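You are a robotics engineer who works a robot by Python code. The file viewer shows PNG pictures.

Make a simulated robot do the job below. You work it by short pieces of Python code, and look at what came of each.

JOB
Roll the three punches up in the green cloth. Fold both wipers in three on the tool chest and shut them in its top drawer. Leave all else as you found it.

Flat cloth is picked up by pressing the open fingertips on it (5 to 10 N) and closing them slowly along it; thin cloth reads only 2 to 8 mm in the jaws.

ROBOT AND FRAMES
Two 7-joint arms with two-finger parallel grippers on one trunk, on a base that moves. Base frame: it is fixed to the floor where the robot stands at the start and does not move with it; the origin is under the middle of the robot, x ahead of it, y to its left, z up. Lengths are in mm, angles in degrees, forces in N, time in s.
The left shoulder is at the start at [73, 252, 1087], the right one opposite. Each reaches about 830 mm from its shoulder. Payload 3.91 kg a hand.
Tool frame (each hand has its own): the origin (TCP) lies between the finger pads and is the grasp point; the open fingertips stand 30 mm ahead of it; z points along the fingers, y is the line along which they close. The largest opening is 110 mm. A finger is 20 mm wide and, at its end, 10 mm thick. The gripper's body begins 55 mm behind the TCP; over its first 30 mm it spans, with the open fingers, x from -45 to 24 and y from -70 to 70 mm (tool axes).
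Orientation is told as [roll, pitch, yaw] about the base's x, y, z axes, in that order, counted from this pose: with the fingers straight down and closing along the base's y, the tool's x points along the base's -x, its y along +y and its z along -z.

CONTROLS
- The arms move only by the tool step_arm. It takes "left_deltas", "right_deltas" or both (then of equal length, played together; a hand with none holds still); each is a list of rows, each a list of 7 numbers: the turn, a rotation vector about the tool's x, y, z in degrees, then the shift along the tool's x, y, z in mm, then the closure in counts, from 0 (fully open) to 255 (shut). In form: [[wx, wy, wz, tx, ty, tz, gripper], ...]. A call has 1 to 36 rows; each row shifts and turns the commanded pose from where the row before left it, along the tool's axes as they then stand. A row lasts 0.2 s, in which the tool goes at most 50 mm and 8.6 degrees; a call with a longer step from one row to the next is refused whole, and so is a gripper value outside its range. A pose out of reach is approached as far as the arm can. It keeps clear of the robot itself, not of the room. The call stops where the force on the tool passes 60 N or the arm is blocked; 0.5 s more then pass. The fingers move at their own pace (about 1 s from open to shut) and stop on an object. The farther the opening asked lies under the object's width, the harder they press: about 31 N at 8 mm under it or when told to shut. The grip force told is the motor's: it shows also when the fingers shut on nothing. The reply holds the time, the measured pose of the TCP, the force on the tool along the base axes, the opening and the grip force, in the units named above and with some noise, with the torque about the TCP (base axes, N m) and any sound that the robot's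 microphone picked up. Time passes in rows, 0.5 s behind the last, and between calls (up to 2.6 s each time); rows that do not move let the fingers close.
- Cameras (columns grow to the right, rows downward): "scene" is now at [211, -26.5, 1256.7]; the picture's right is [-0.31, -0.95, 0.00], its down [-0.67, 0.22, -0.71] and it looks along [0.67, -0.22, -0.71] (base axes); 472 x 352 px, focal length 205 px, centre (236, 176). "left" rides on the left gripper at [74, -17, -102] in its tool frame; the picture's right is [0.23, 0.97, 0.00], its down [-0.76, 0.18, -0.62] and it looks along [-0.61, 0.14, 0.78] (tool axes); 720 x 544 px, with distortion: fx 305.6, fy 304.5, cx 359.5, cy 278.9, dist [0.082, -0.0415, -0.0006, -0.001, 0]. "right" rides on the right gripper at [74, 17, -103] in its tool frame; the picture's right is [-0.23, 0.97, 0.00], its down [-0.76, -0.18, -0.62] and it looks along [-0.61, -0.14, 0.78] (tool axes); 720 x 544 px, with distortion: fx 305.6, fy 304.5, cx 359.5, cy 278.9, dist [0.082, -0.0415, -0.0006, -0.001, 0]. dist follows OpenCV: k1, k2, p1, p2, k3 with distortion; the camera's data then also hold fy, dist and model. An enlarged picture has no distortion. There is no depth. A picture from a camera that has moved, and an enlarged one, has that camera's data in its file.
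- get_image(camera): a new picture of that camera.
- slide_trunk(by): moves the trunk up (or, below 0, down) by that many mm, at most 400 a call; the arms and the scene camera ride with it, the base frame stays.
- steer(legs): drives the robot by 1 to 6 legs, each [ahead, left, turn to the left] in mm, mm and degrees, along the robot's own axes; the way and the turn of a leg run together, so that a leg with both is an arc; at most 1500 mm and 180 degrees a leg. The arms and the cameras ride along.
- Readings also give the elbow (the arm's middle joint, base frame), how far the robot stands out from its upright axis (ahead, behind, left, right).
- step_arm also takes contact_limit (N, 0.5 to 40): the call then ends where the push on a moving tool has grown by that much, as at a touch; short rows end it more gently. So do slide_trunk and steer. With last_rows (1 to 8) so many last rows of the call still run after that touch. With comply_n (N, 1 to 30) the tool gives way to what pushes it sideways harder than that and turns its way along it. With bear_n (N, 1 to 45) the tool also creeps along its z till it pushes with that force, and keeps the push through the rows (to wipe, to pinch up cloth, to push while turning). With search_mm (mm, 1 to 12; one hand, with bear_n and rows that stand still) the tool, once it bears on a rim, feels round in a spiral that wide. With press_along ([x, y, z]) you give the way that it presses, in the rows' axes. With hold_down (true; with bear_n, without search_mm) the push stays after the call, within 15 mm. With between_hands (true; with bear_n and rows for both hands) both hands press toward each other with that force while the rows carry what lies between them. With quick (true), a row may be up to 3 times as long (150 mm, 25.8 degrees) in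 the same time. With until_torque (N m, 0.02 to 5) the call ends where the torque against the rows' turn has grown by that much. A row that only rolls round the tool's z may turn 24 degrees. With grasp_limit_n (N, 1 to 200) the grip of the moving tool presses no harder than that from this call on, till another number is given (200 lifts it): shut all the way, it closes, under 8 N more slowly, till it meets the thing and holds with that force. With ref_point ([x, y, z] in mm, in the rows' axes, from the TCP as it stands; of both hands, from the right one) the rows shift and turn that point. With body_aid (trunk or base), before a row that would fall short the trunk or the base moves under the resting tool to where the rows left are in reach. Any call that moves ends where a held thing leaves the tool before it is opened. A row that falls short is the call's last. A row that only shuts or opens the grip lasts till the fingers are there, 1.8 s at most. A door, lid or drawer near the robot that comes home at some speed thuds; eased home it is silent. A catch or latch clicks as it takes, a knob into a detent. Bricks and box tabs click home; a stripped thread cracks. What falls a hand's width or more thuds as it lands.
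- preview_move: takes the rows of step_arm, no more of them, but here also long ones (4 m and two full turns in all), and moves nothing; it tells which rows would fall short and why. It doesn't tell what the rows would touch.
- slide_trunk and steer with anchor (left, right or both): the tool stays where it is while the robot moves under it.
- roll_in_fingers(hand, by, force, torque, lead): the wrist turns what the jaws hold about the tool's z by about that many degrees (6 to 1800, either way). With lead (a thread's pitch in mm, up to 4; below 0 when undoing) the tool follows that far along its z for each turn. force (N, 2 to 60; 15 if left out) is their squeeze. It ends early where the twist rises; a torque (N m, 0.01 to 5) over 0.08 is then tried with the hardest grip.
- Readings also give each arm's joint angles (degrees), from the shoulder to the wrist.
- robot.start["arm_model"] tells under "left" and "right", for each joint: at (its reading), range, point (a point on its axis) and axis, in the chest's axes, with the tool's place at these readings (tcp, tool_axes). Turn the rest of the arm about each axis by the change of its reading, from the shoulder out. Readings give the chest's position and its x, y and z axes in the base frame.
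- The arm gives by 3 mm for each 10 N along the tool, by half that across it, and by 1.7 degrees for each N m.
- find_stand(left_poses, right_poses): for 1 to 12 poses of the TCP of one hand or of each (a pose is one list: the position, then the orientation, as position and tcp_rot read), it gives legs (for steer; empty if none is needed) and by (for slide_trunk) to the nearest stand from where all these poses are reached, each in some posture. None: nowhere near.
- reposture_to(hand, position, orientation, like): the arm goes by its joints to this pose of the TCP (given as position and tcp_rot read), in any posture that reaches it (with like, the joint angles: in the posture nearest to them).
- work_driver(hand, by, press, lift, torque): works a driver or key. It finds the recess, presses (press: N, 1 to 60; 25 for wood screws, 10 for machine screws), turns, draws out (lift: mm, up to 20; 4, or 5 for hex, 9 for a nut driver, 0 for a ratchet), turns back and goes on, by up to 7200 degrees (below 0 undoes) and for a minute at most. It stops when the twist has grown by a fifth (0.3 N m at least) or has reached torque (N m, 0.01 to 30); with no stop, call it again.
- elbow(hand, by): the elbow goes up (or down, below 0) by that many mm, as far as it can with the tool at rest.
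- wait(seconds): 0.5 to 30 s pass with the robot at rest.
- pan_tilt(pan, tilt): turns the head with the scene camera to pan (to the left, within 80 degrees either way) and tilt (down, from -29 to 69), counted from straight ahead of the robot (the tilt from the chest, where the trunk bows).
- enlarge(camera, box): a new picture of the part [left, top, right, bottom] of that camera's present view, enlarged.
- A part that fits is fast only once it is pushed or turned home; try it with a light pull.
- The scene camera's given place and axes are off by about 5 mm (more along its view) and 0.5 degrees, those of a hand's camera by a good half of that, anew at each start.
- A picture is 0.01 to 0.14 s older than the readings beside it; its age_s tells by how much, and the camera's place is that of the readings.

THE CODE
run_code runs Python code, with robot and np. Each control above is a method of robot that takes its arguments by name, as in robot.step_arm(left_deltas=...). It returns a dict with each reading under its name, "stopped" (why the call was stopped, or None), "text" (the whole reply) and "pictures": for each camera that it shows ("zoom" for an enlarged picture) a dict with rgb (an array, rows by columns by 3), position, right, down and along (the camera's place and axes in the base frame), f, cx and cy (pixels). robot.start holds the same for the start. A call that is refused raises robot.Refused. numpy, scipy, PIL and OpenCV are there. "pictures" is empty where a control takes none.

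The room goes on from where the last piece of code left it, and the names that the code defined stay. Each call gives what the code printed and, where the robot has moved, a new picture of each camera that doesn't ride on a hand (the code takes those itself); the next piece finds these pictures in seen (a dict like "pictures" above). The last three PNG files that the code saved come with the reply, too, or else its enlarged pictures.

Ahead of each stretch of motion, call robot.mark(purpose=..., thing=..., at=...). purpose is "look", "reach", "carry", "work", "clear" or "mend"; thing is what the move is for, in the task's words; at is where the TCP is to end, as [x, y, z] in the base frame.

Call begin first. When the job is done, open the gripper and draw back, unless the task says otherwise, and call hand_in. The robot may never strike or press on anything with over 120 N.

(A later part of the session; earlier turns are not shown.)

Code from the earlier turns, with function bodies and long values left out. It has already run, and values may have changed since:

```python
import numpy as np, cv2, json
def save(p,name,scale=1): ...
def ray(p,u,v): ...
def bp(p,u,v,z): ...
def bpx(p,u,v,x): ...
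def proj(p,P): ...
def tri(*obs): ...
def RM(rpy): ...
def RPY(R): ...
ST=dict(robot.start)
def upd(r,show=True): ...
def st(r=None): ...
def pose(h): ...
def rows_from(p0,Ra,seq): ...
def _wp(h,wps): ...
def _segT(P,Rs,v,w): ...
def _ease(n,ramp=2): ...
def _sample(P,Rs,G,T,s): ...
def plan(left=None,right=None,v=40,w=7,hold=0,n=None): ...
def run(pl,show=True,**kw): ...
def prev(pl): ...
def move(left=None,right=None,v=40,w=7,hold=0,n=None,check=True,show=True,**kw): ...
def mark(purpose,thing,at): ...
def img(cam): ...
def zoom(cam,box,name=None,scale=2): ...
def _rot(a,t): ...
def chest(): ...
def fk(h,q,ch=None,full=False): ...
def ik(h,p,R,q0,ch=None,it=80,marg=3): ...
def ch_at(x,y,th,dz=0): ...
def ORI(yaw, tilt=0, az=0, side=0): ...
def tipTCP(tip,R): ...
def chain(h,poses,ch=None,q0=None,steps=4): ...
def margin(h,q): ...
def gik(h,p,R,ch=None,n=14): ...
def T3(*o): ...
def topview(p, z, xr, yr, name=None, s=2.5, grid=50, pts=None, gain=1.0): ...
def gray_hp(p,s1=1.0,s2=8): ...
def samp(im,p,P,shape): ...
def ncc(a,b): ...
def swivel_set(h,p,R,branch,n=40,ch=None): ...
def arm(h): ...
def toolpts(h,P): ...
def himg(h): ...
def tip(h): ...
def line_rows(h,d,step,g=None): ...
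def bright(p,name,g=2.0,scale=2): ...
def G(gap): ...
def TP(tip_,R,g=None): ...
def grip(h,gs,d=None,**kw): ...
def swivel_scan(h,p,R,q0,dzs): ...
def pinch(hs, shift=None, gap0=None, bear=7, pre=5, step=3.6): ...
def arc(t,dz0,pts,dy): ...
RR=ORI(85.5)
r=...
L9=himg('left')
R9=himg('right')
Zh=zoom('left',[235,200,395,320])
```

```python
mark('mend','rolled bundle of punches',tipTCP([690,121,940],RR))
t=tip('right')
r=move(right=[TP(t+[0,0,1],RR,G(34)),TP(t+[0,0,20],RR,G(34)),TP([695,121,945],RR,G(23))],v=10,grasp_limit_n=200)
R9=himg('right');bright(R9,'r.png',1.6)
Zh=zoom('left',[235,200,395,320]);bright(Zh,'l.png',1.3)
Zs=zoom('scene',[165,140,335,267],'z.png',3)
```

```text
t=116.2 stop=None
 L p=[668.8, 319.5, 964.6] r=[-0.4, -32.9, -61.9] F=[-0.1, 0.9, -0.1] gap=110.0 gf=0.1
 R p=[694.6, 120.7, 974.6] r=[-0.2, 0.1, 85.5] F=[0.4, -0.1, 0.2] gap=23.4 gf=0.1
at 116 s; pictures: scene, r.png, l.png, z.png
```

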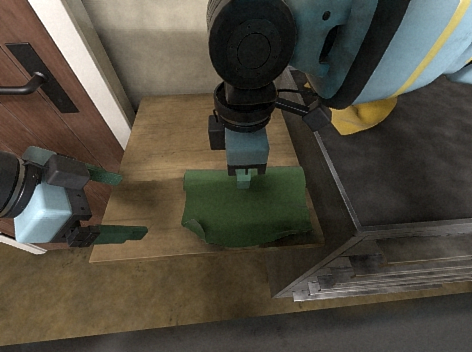

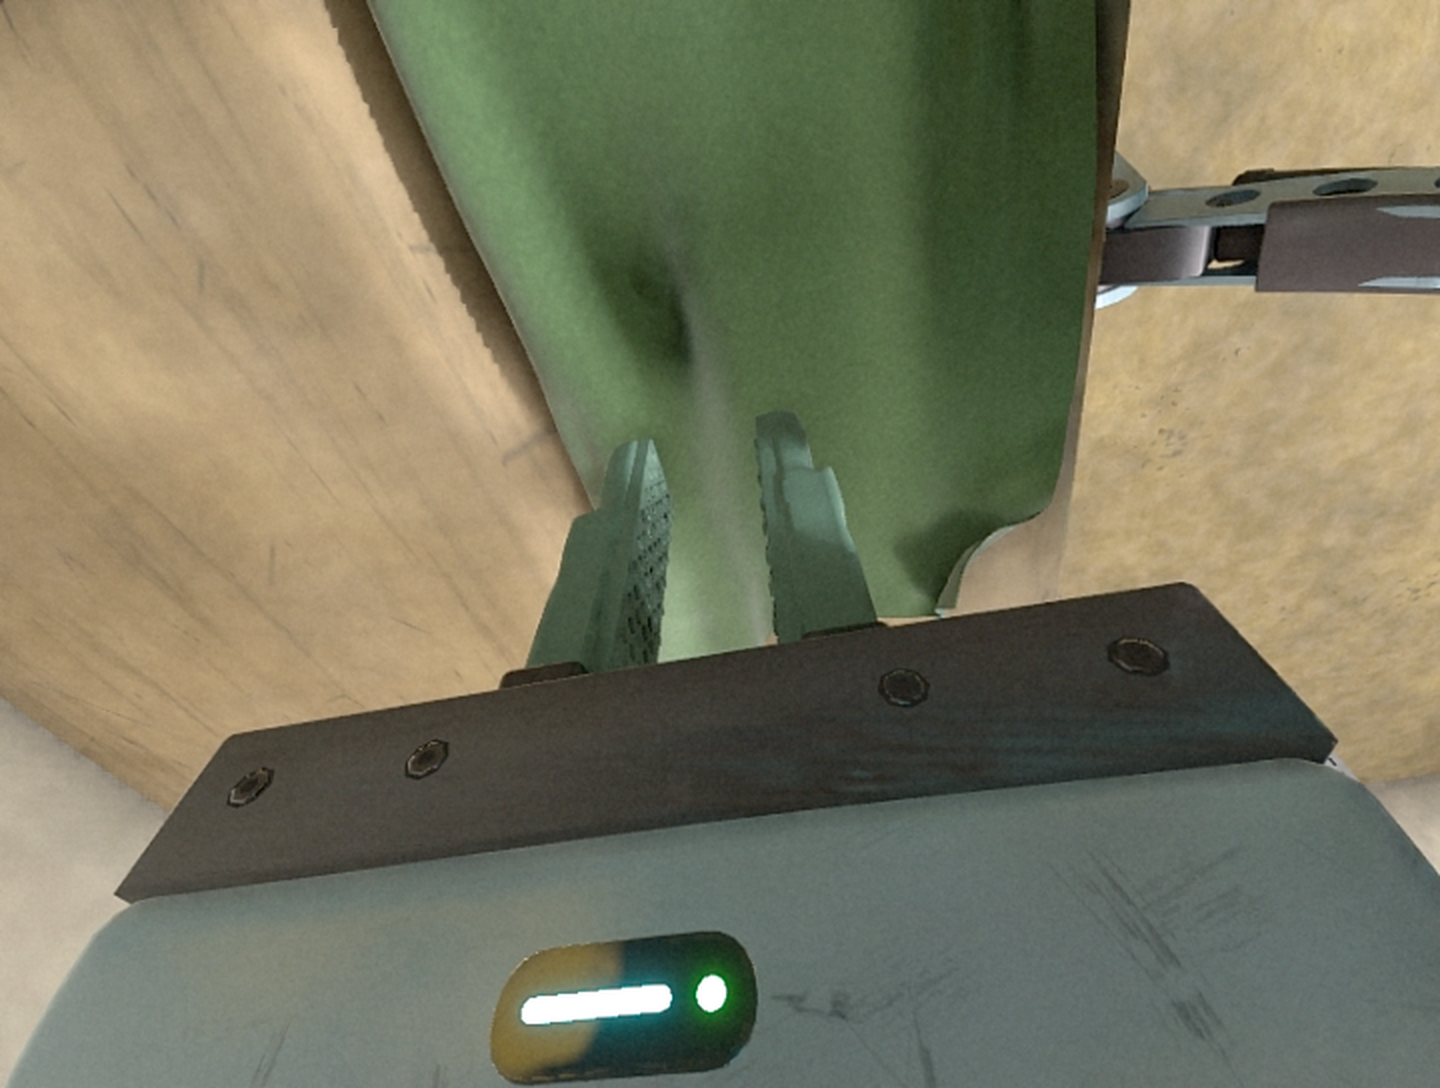

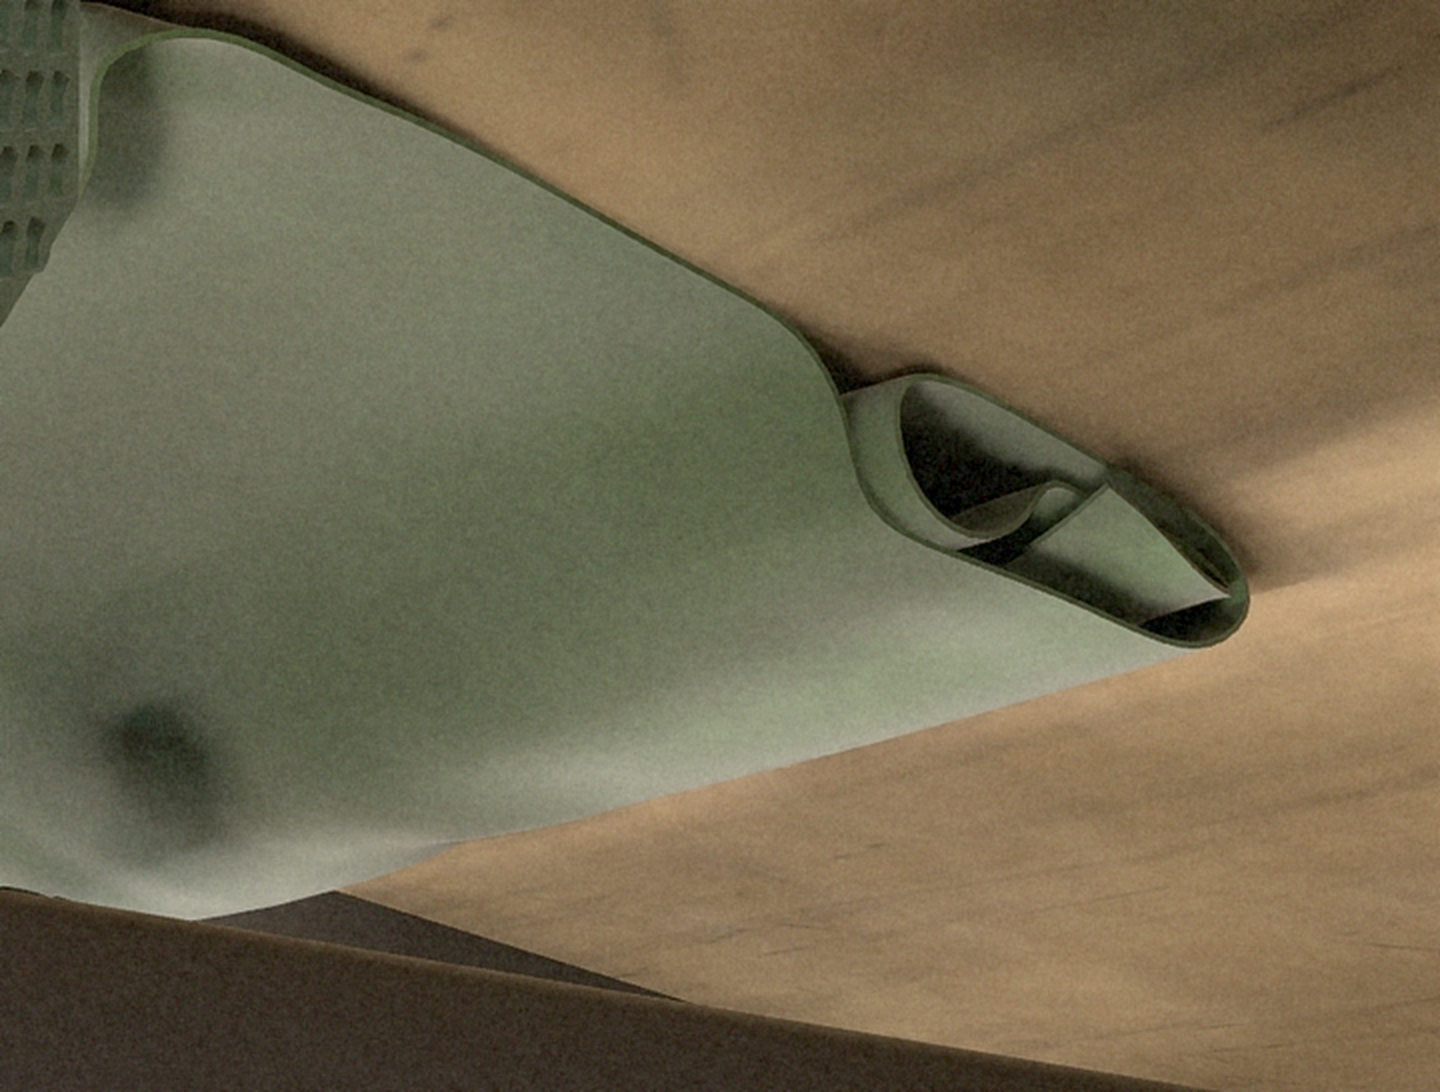

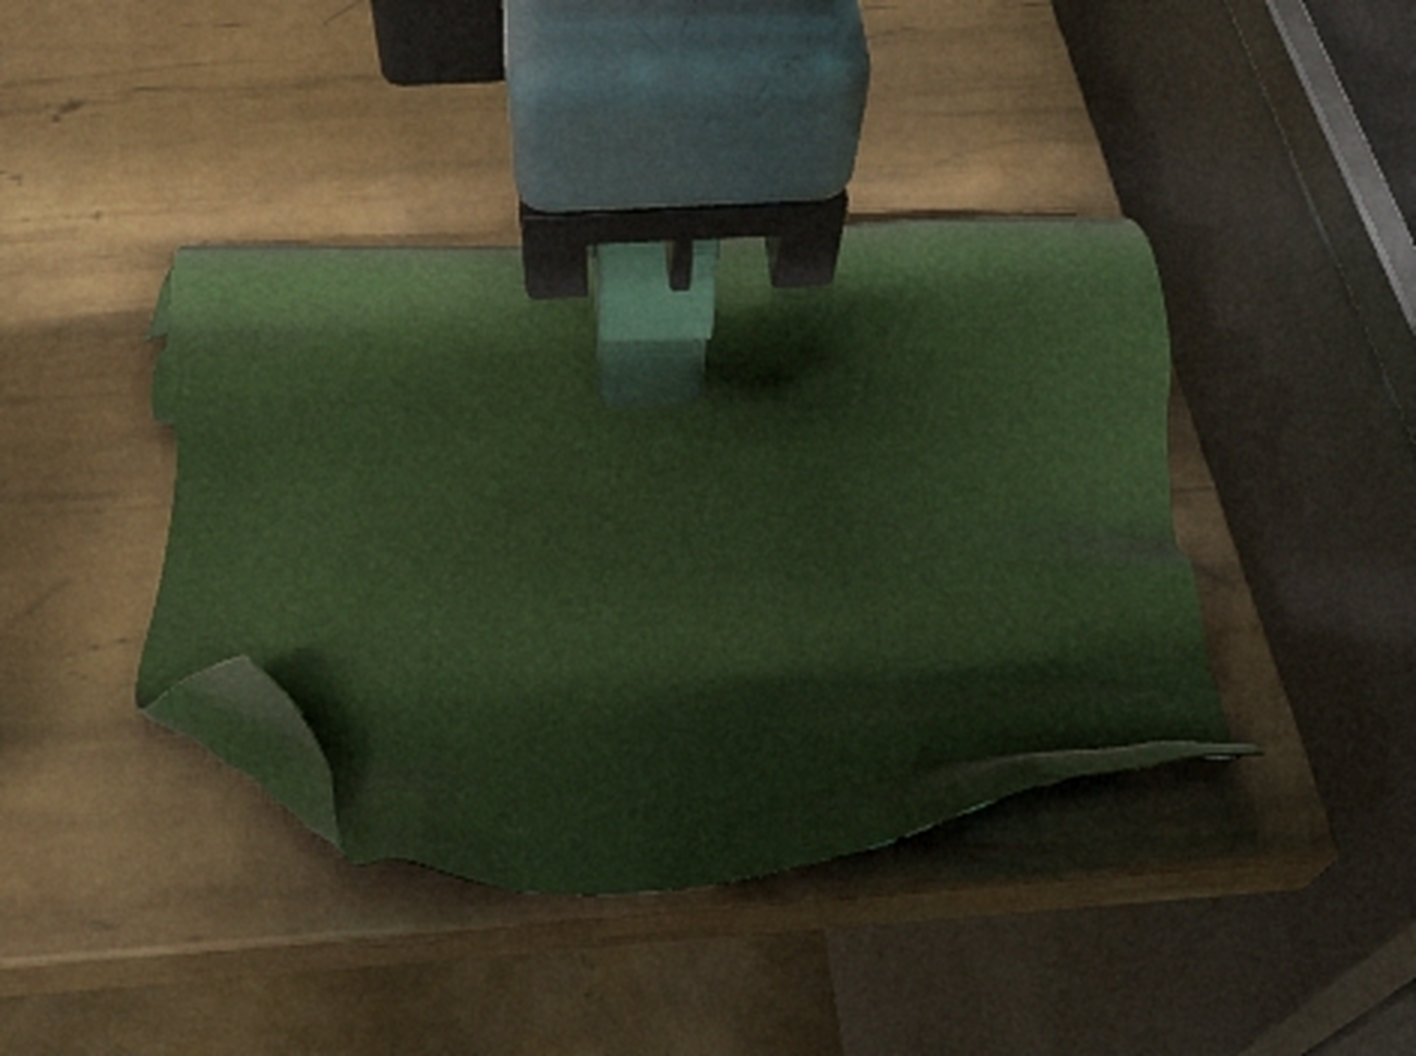

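```python
print('front',bp(R9,555/2,425/2,910))
u=np.array([np.cos(np.radians(-3.5)),np.sin(np.radians(-3.5)),0]);RR=ORI(86.5)
mark('work','rolled bundle of punches',tipTCP([804,113,914],RR))
r=move(right=[TP([692,120,924],RR)],v=10,show=False)
r=run({'right_deltas':line_rows('right',[0,0,-14],1.3)},contact_limit=5);print(tip('right'))
z0=tip('right')[2]
if r['stopped']:
    rows=line_rows('right',[0,0,-1.4],2)+line_rows('right',56*u,5)
    r=run({'right_deltas':rows});print(tip('right'),ST['right_torque'])
R9=himg('right');bright(R9,'r.png',1.6)
Zh=zoom('left',[265,200,425,320]);bright(Zh,'l.png',1.3)
Zs=zoom('scene',[165,120,335,247],'z.png',3)
```

```text
front [740.5 112.3 910. ]
t=120.4 stop=stopped in row 11 (right hand): the force on the tool changed by as much as was asked; the commanded pose now lies on the row's line, as far along as the tool got
 L p=[668.4, 319.5, 964.7] r=[-0.4, -32.9, -61.9] F=[-0.2, 0.8, 0.0] gap=110.0 gf=0.1
 R p=[692.0, 120.5, 944.2] r=[0.3, 0.0, 86.5] F=[0.5, 0.0, 1.3] gap=23.4 gf=0.0
[691.8 120.5 914.2]
t=123.5 stop=None
 L p=[668.2, 319.4, 965.0] r=[-0.4, -32.9, -61.9] F=[0.0, 0.7, -0.1] gap=110.0 gf=0.1
 R p=[748.3, 116.7, 944.0] r=[0.2, -0.1, 86.4] F=[-0.1, -1.1, 6.0] gap=23.4 gf=0.0
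[748.2 116.8 914. ] [-0.01, -0.05, -0.03]
at 124 s; pictures: scene, r.png, l.png, z.png
```

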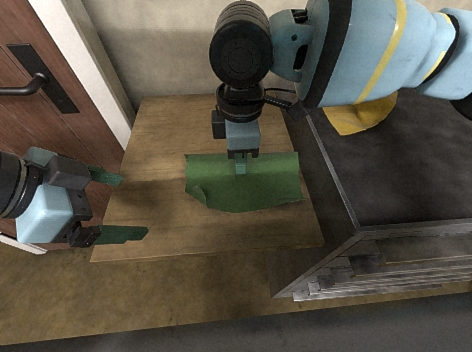

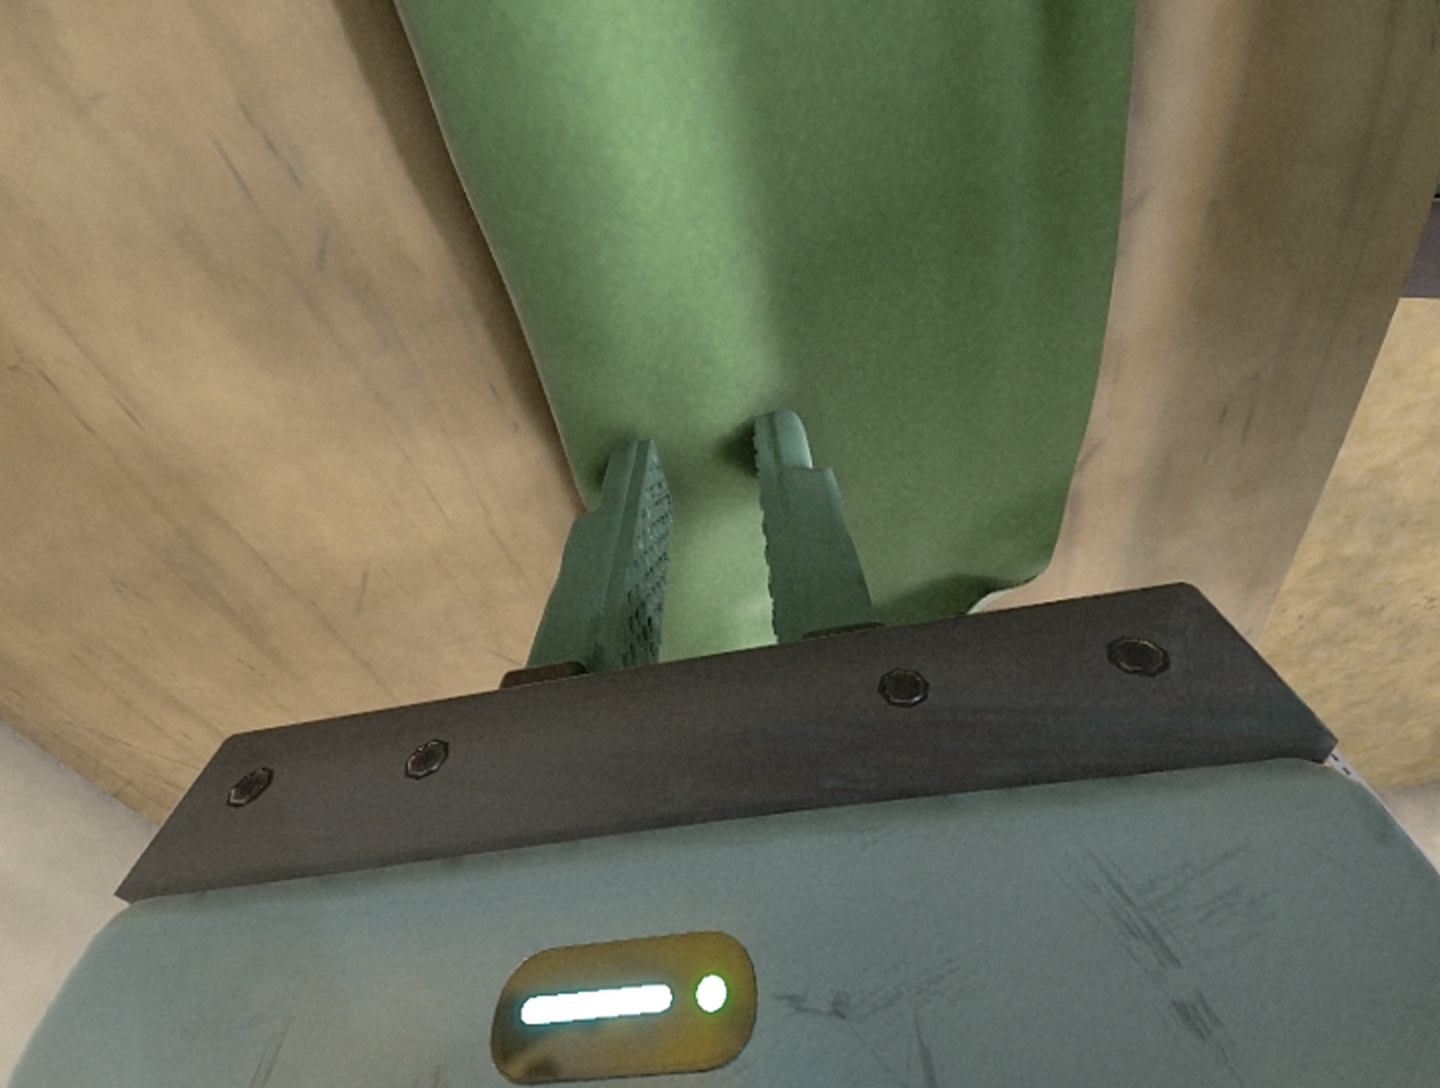

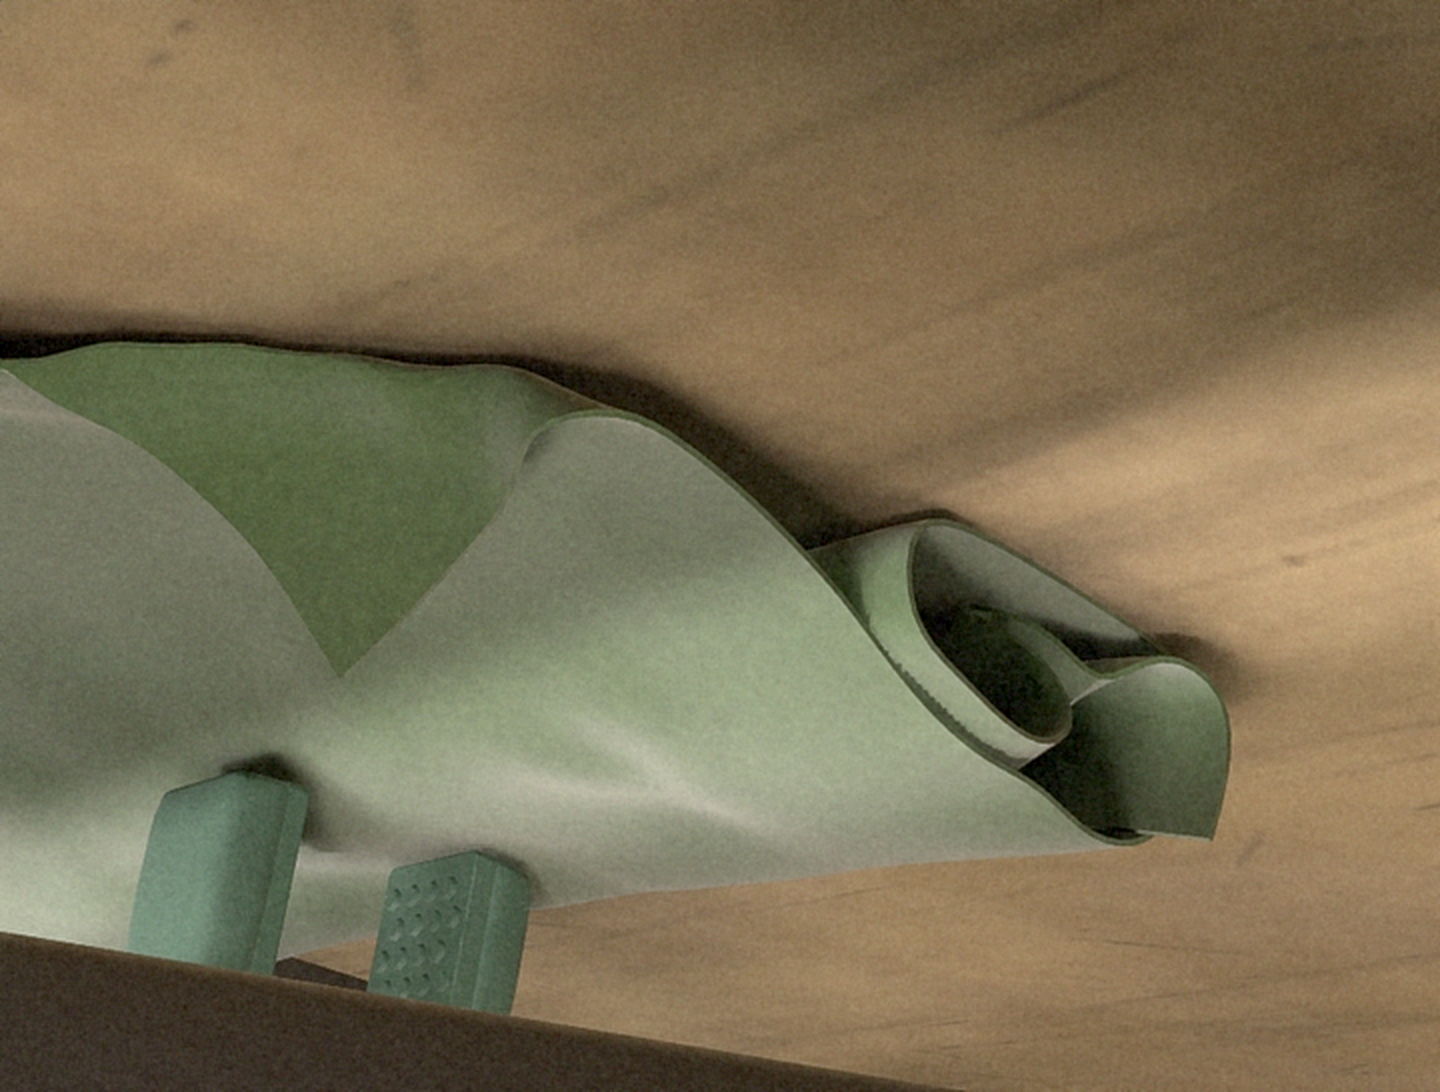

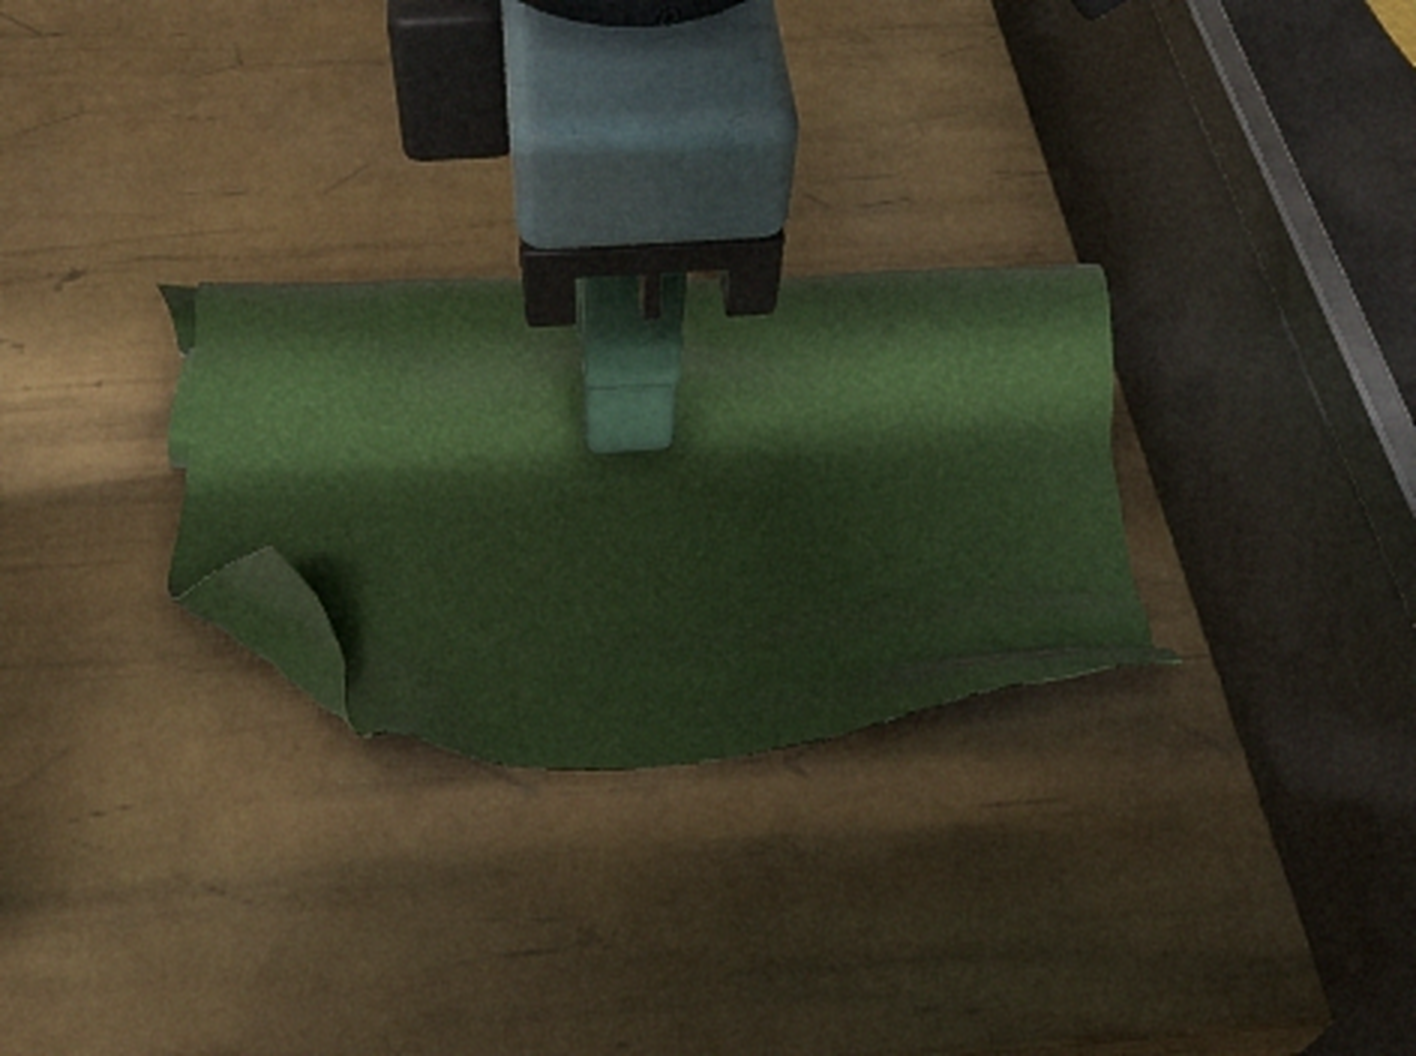

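```python
print('front',bp(R9,560/2,440/2,908))
r=run({'right_deltas':line_rows('right',54*u,5)});print(tip('right'),ST['right_torque'])
R9=himg('right');bright(R9,'r.png',1.6)
Zh=zoom('left',[285,210,445,330]);bright(Zh,'l.png',1.3)
Zs=zoom('scene',[165,100,335,227],'z.png',3)
```

```text
front [782.8 101.7 908. ]
t=126.0 stop=None
 L p=[668.3, 319.5, 964.9] r=[-0.4, -32.9, -61.9] F=[0.2, 0.6, -0.1] gap=110.0 gf=0.0
 R p=[801.7, 113.5, 944.2] r=[0.6, 0.0, 86.4] F=[-0.3, -1.3, 6.3] gap=22.6 gf=0.5
[801.4 113.5 914.2] [0.04, 0.16, 0.03]
at 127 s; pictures: scene, r.png, l.png, z.png
```

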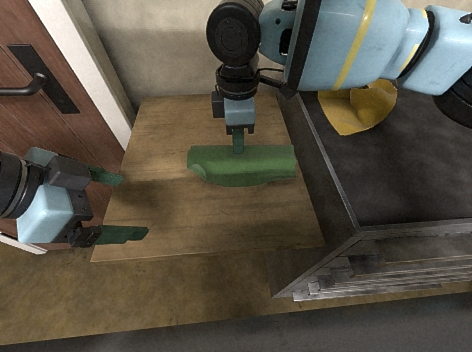

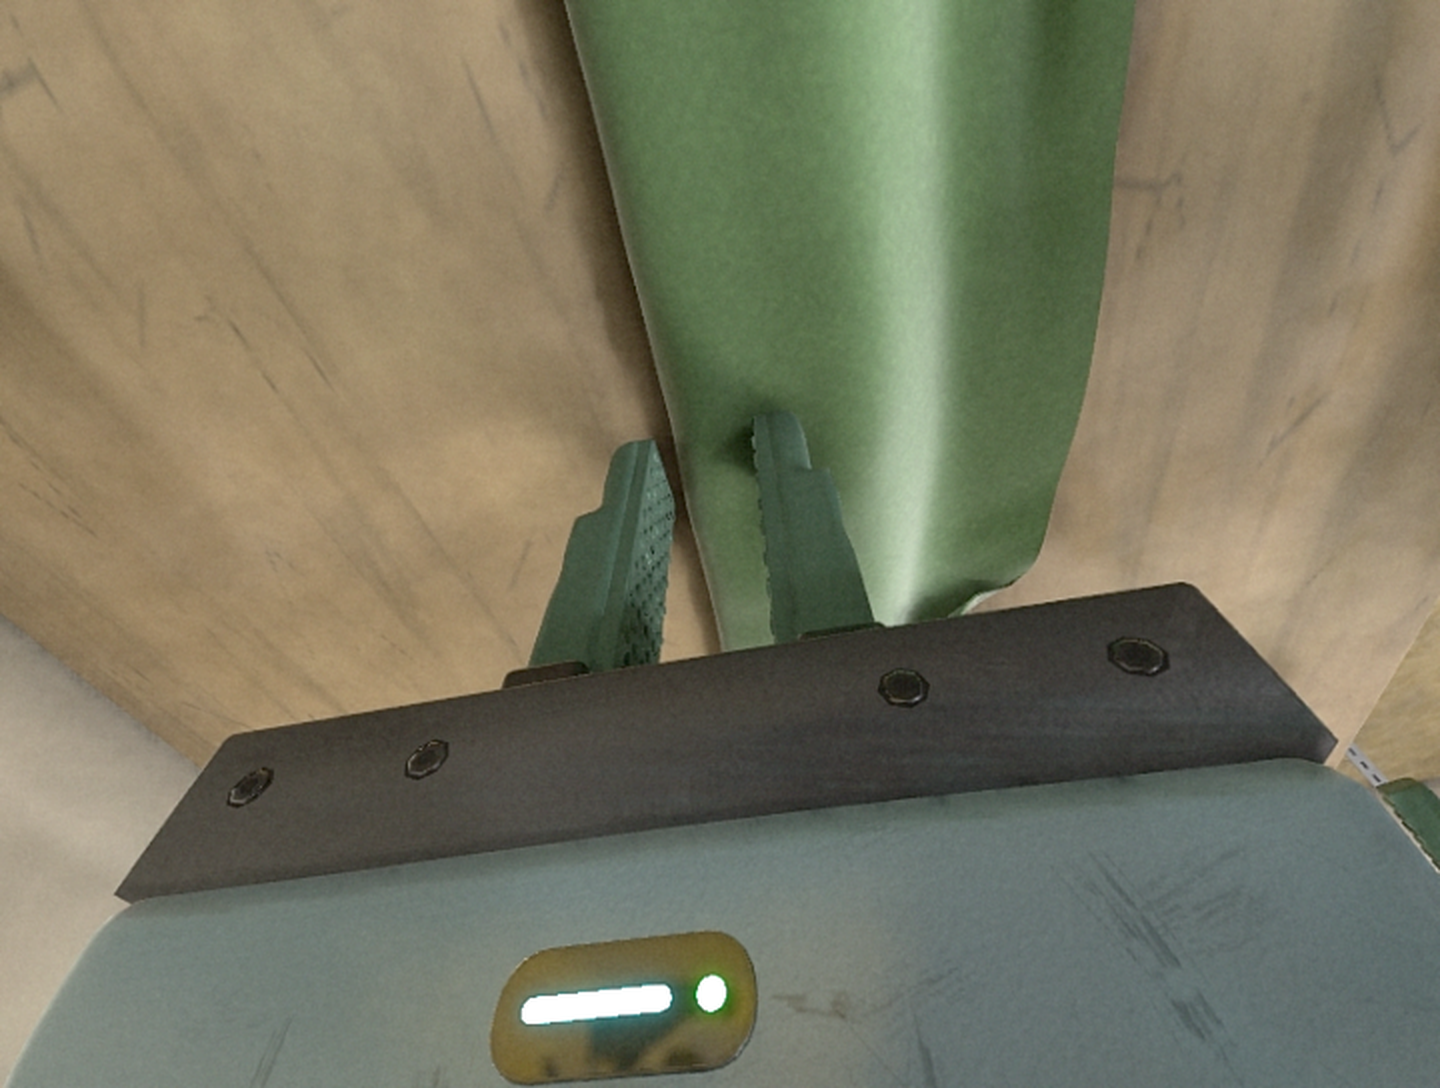

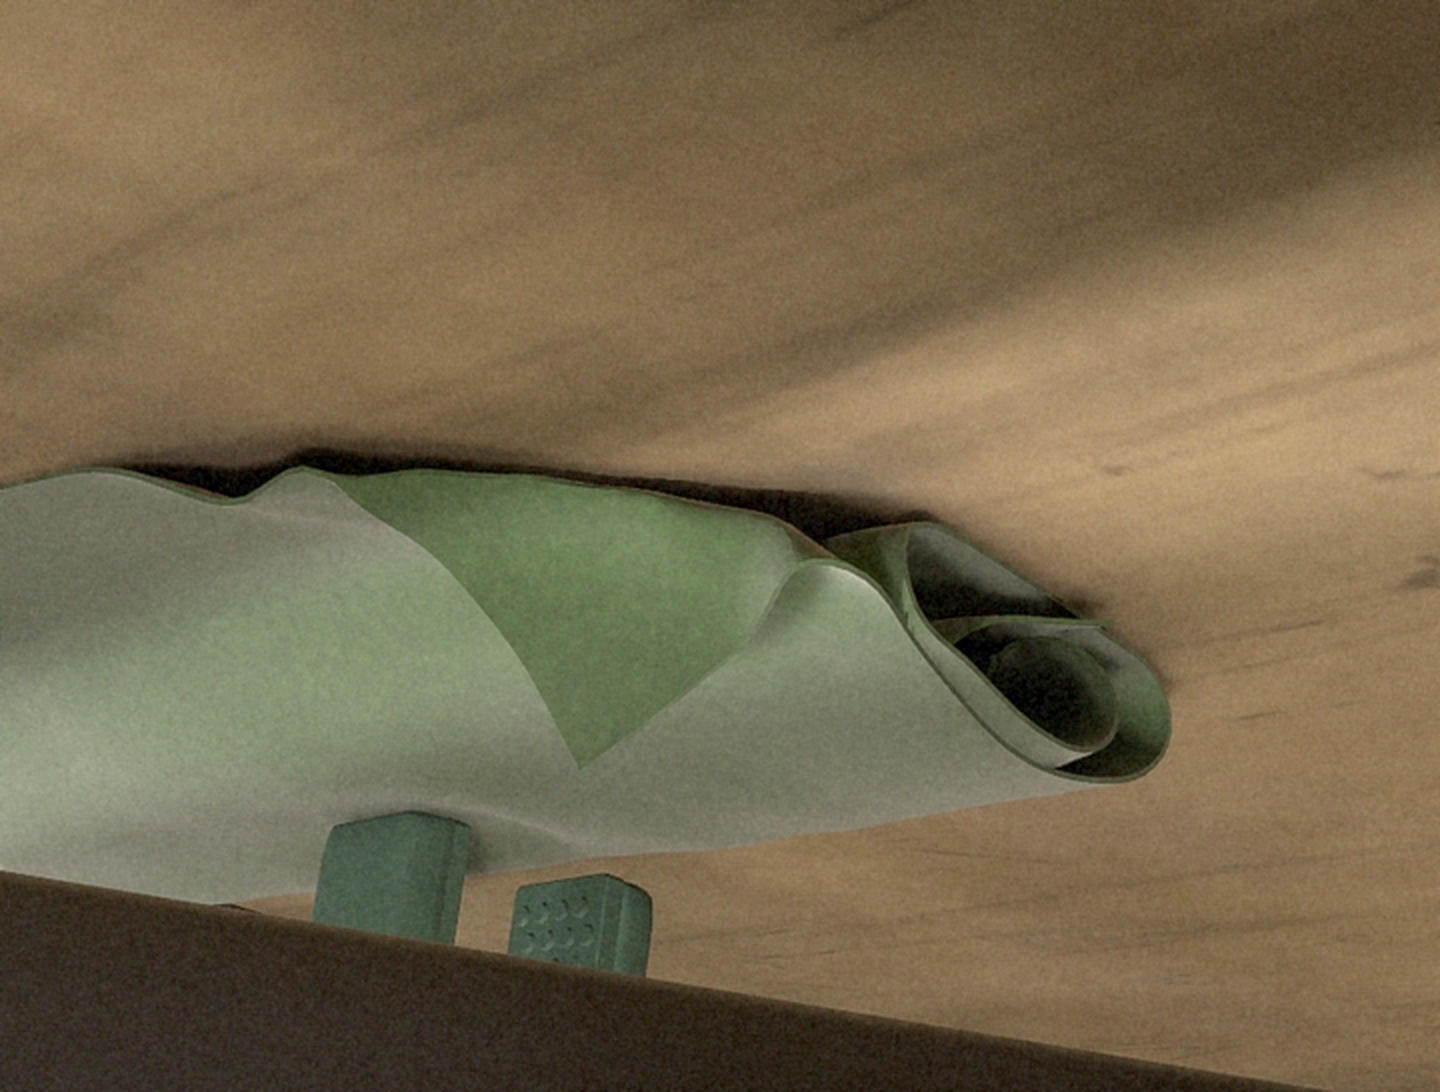

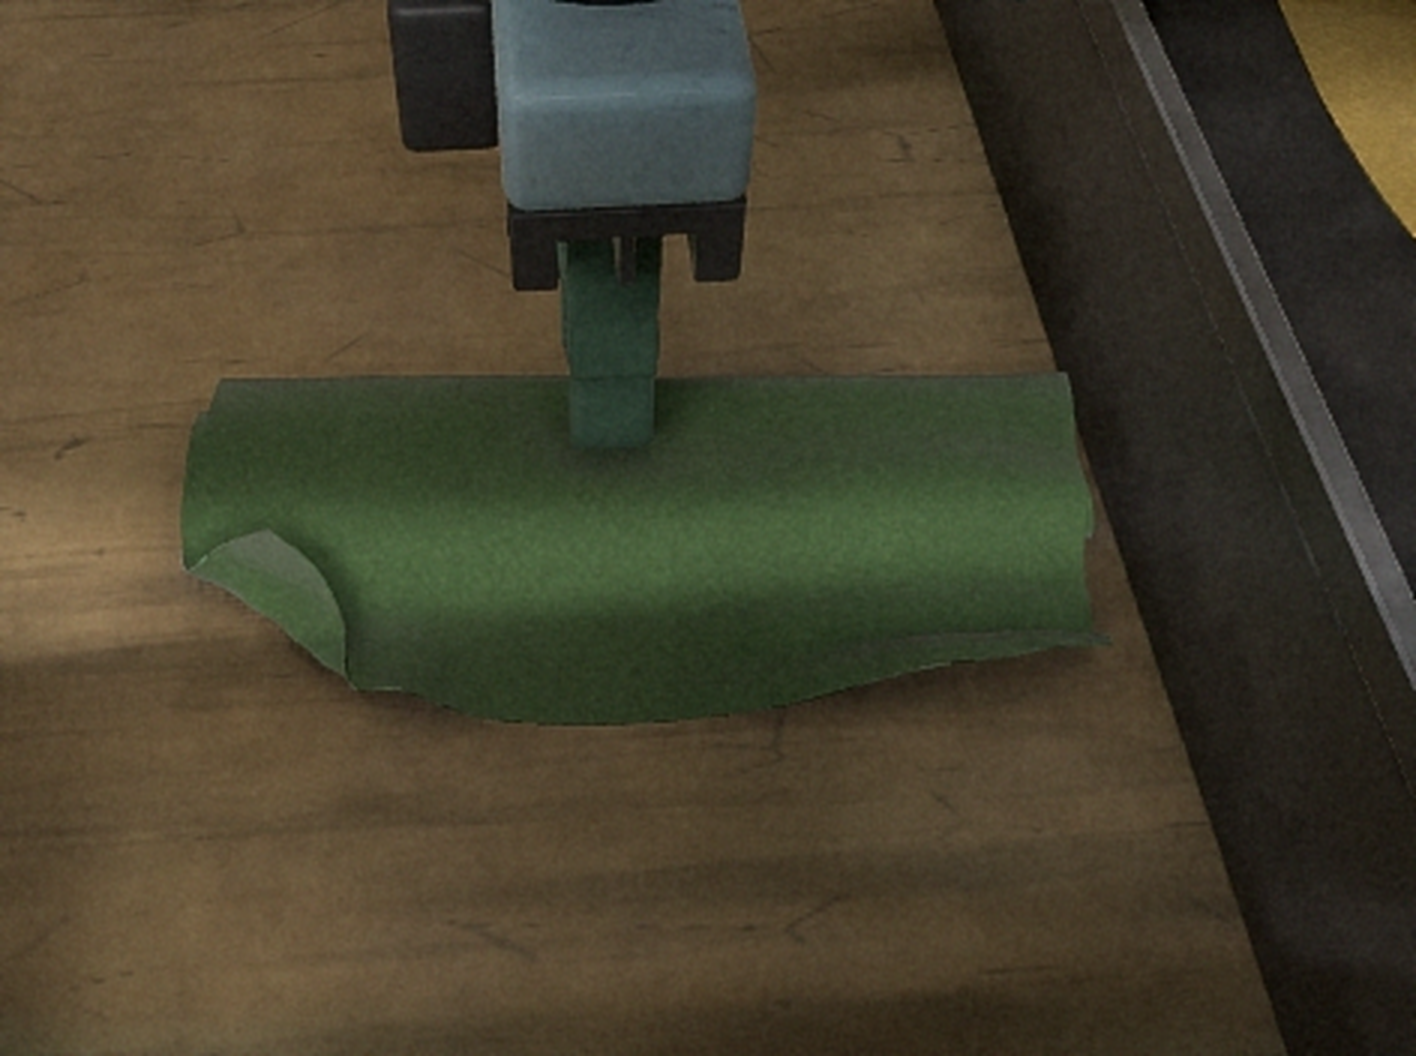

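```python
print('front',bp(R9,672/2,430/2,908),'tail',bp(R9,1085/2,390/2,900))
def roll_stroke(c,y,s,pre=None):
    t=tip('right')
    wp=[TP(t+[0,0,16],RR),TP([(t[0]+c)/2,(t[1]+y)/2,940],RR,G(26)),TP([c,y,925],RR,G(26))]
    move(right=wp,v=14,show=False)
    r=run({'right_deltas':line_rows('right',[0,0,-14],1.5)},contact_limit=5,show=False);print('touch',tip('right'),r['stopped'] is not None)
    if r['stopped']:
        rows=line_rows('right',[0,0,-1.4],2)+line_rows('right',s*u,6.5)
        r=run({'right_deltas':rows});print(tip('right'),ST['right_torque'])
mark('work','rolled bundle of punches',tipTCP([884,108,914],RR))
r=run({'right_deltas':line_rows('right',18*u,5)});print(ST['right_torque'])
roll_stroke(757,116,124)
R9=himg('right');bright(R9,'r.png',1.6)
Zh=zoom('left',[325,225,485,345]);bright(Zh,'l.png',1.3)
Zs=zoom('scene',[165,70,335,197],'z.png',3)
```

```text
front [808.5 103.8 908. ] tail [708.4 127.9 900. ]
t=127.9 stop=None
 L p=[668.2, 319.5, 965.0] r=[-0.4, -32.9, -61.9] F=[0.3, 1.0, 0.1] gap=110.0 gf=0.2
 R p=[819.7, 112.2, 943.8] r=[0.5, 0.0, 86.4] F=[-0.5, -0.3, 6.7] gap=22.6 gf=0.6
[-0.01, 0.15, 0.0]
touch [757.8 116.3 914.3] True
t=137.0 stop=None
 L p=[668.7, 319.3, 964.9] r=[-0.4, -32.9, -61.9] F=[0.0, 0.8, 0.1] gap=110.0 gf=0.0
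 R p=[881.5, 108.6, 944.7] r=[-0.2, -0.2, 86.5] F=[-0.1, -0.7, 4.7] gap=25.5 gf=0.3
[881.6 108.7 914.7] [-0.03, 0.14, 0.0]
at 137 s; pictures: scene, r.png, l.png, z.png
```

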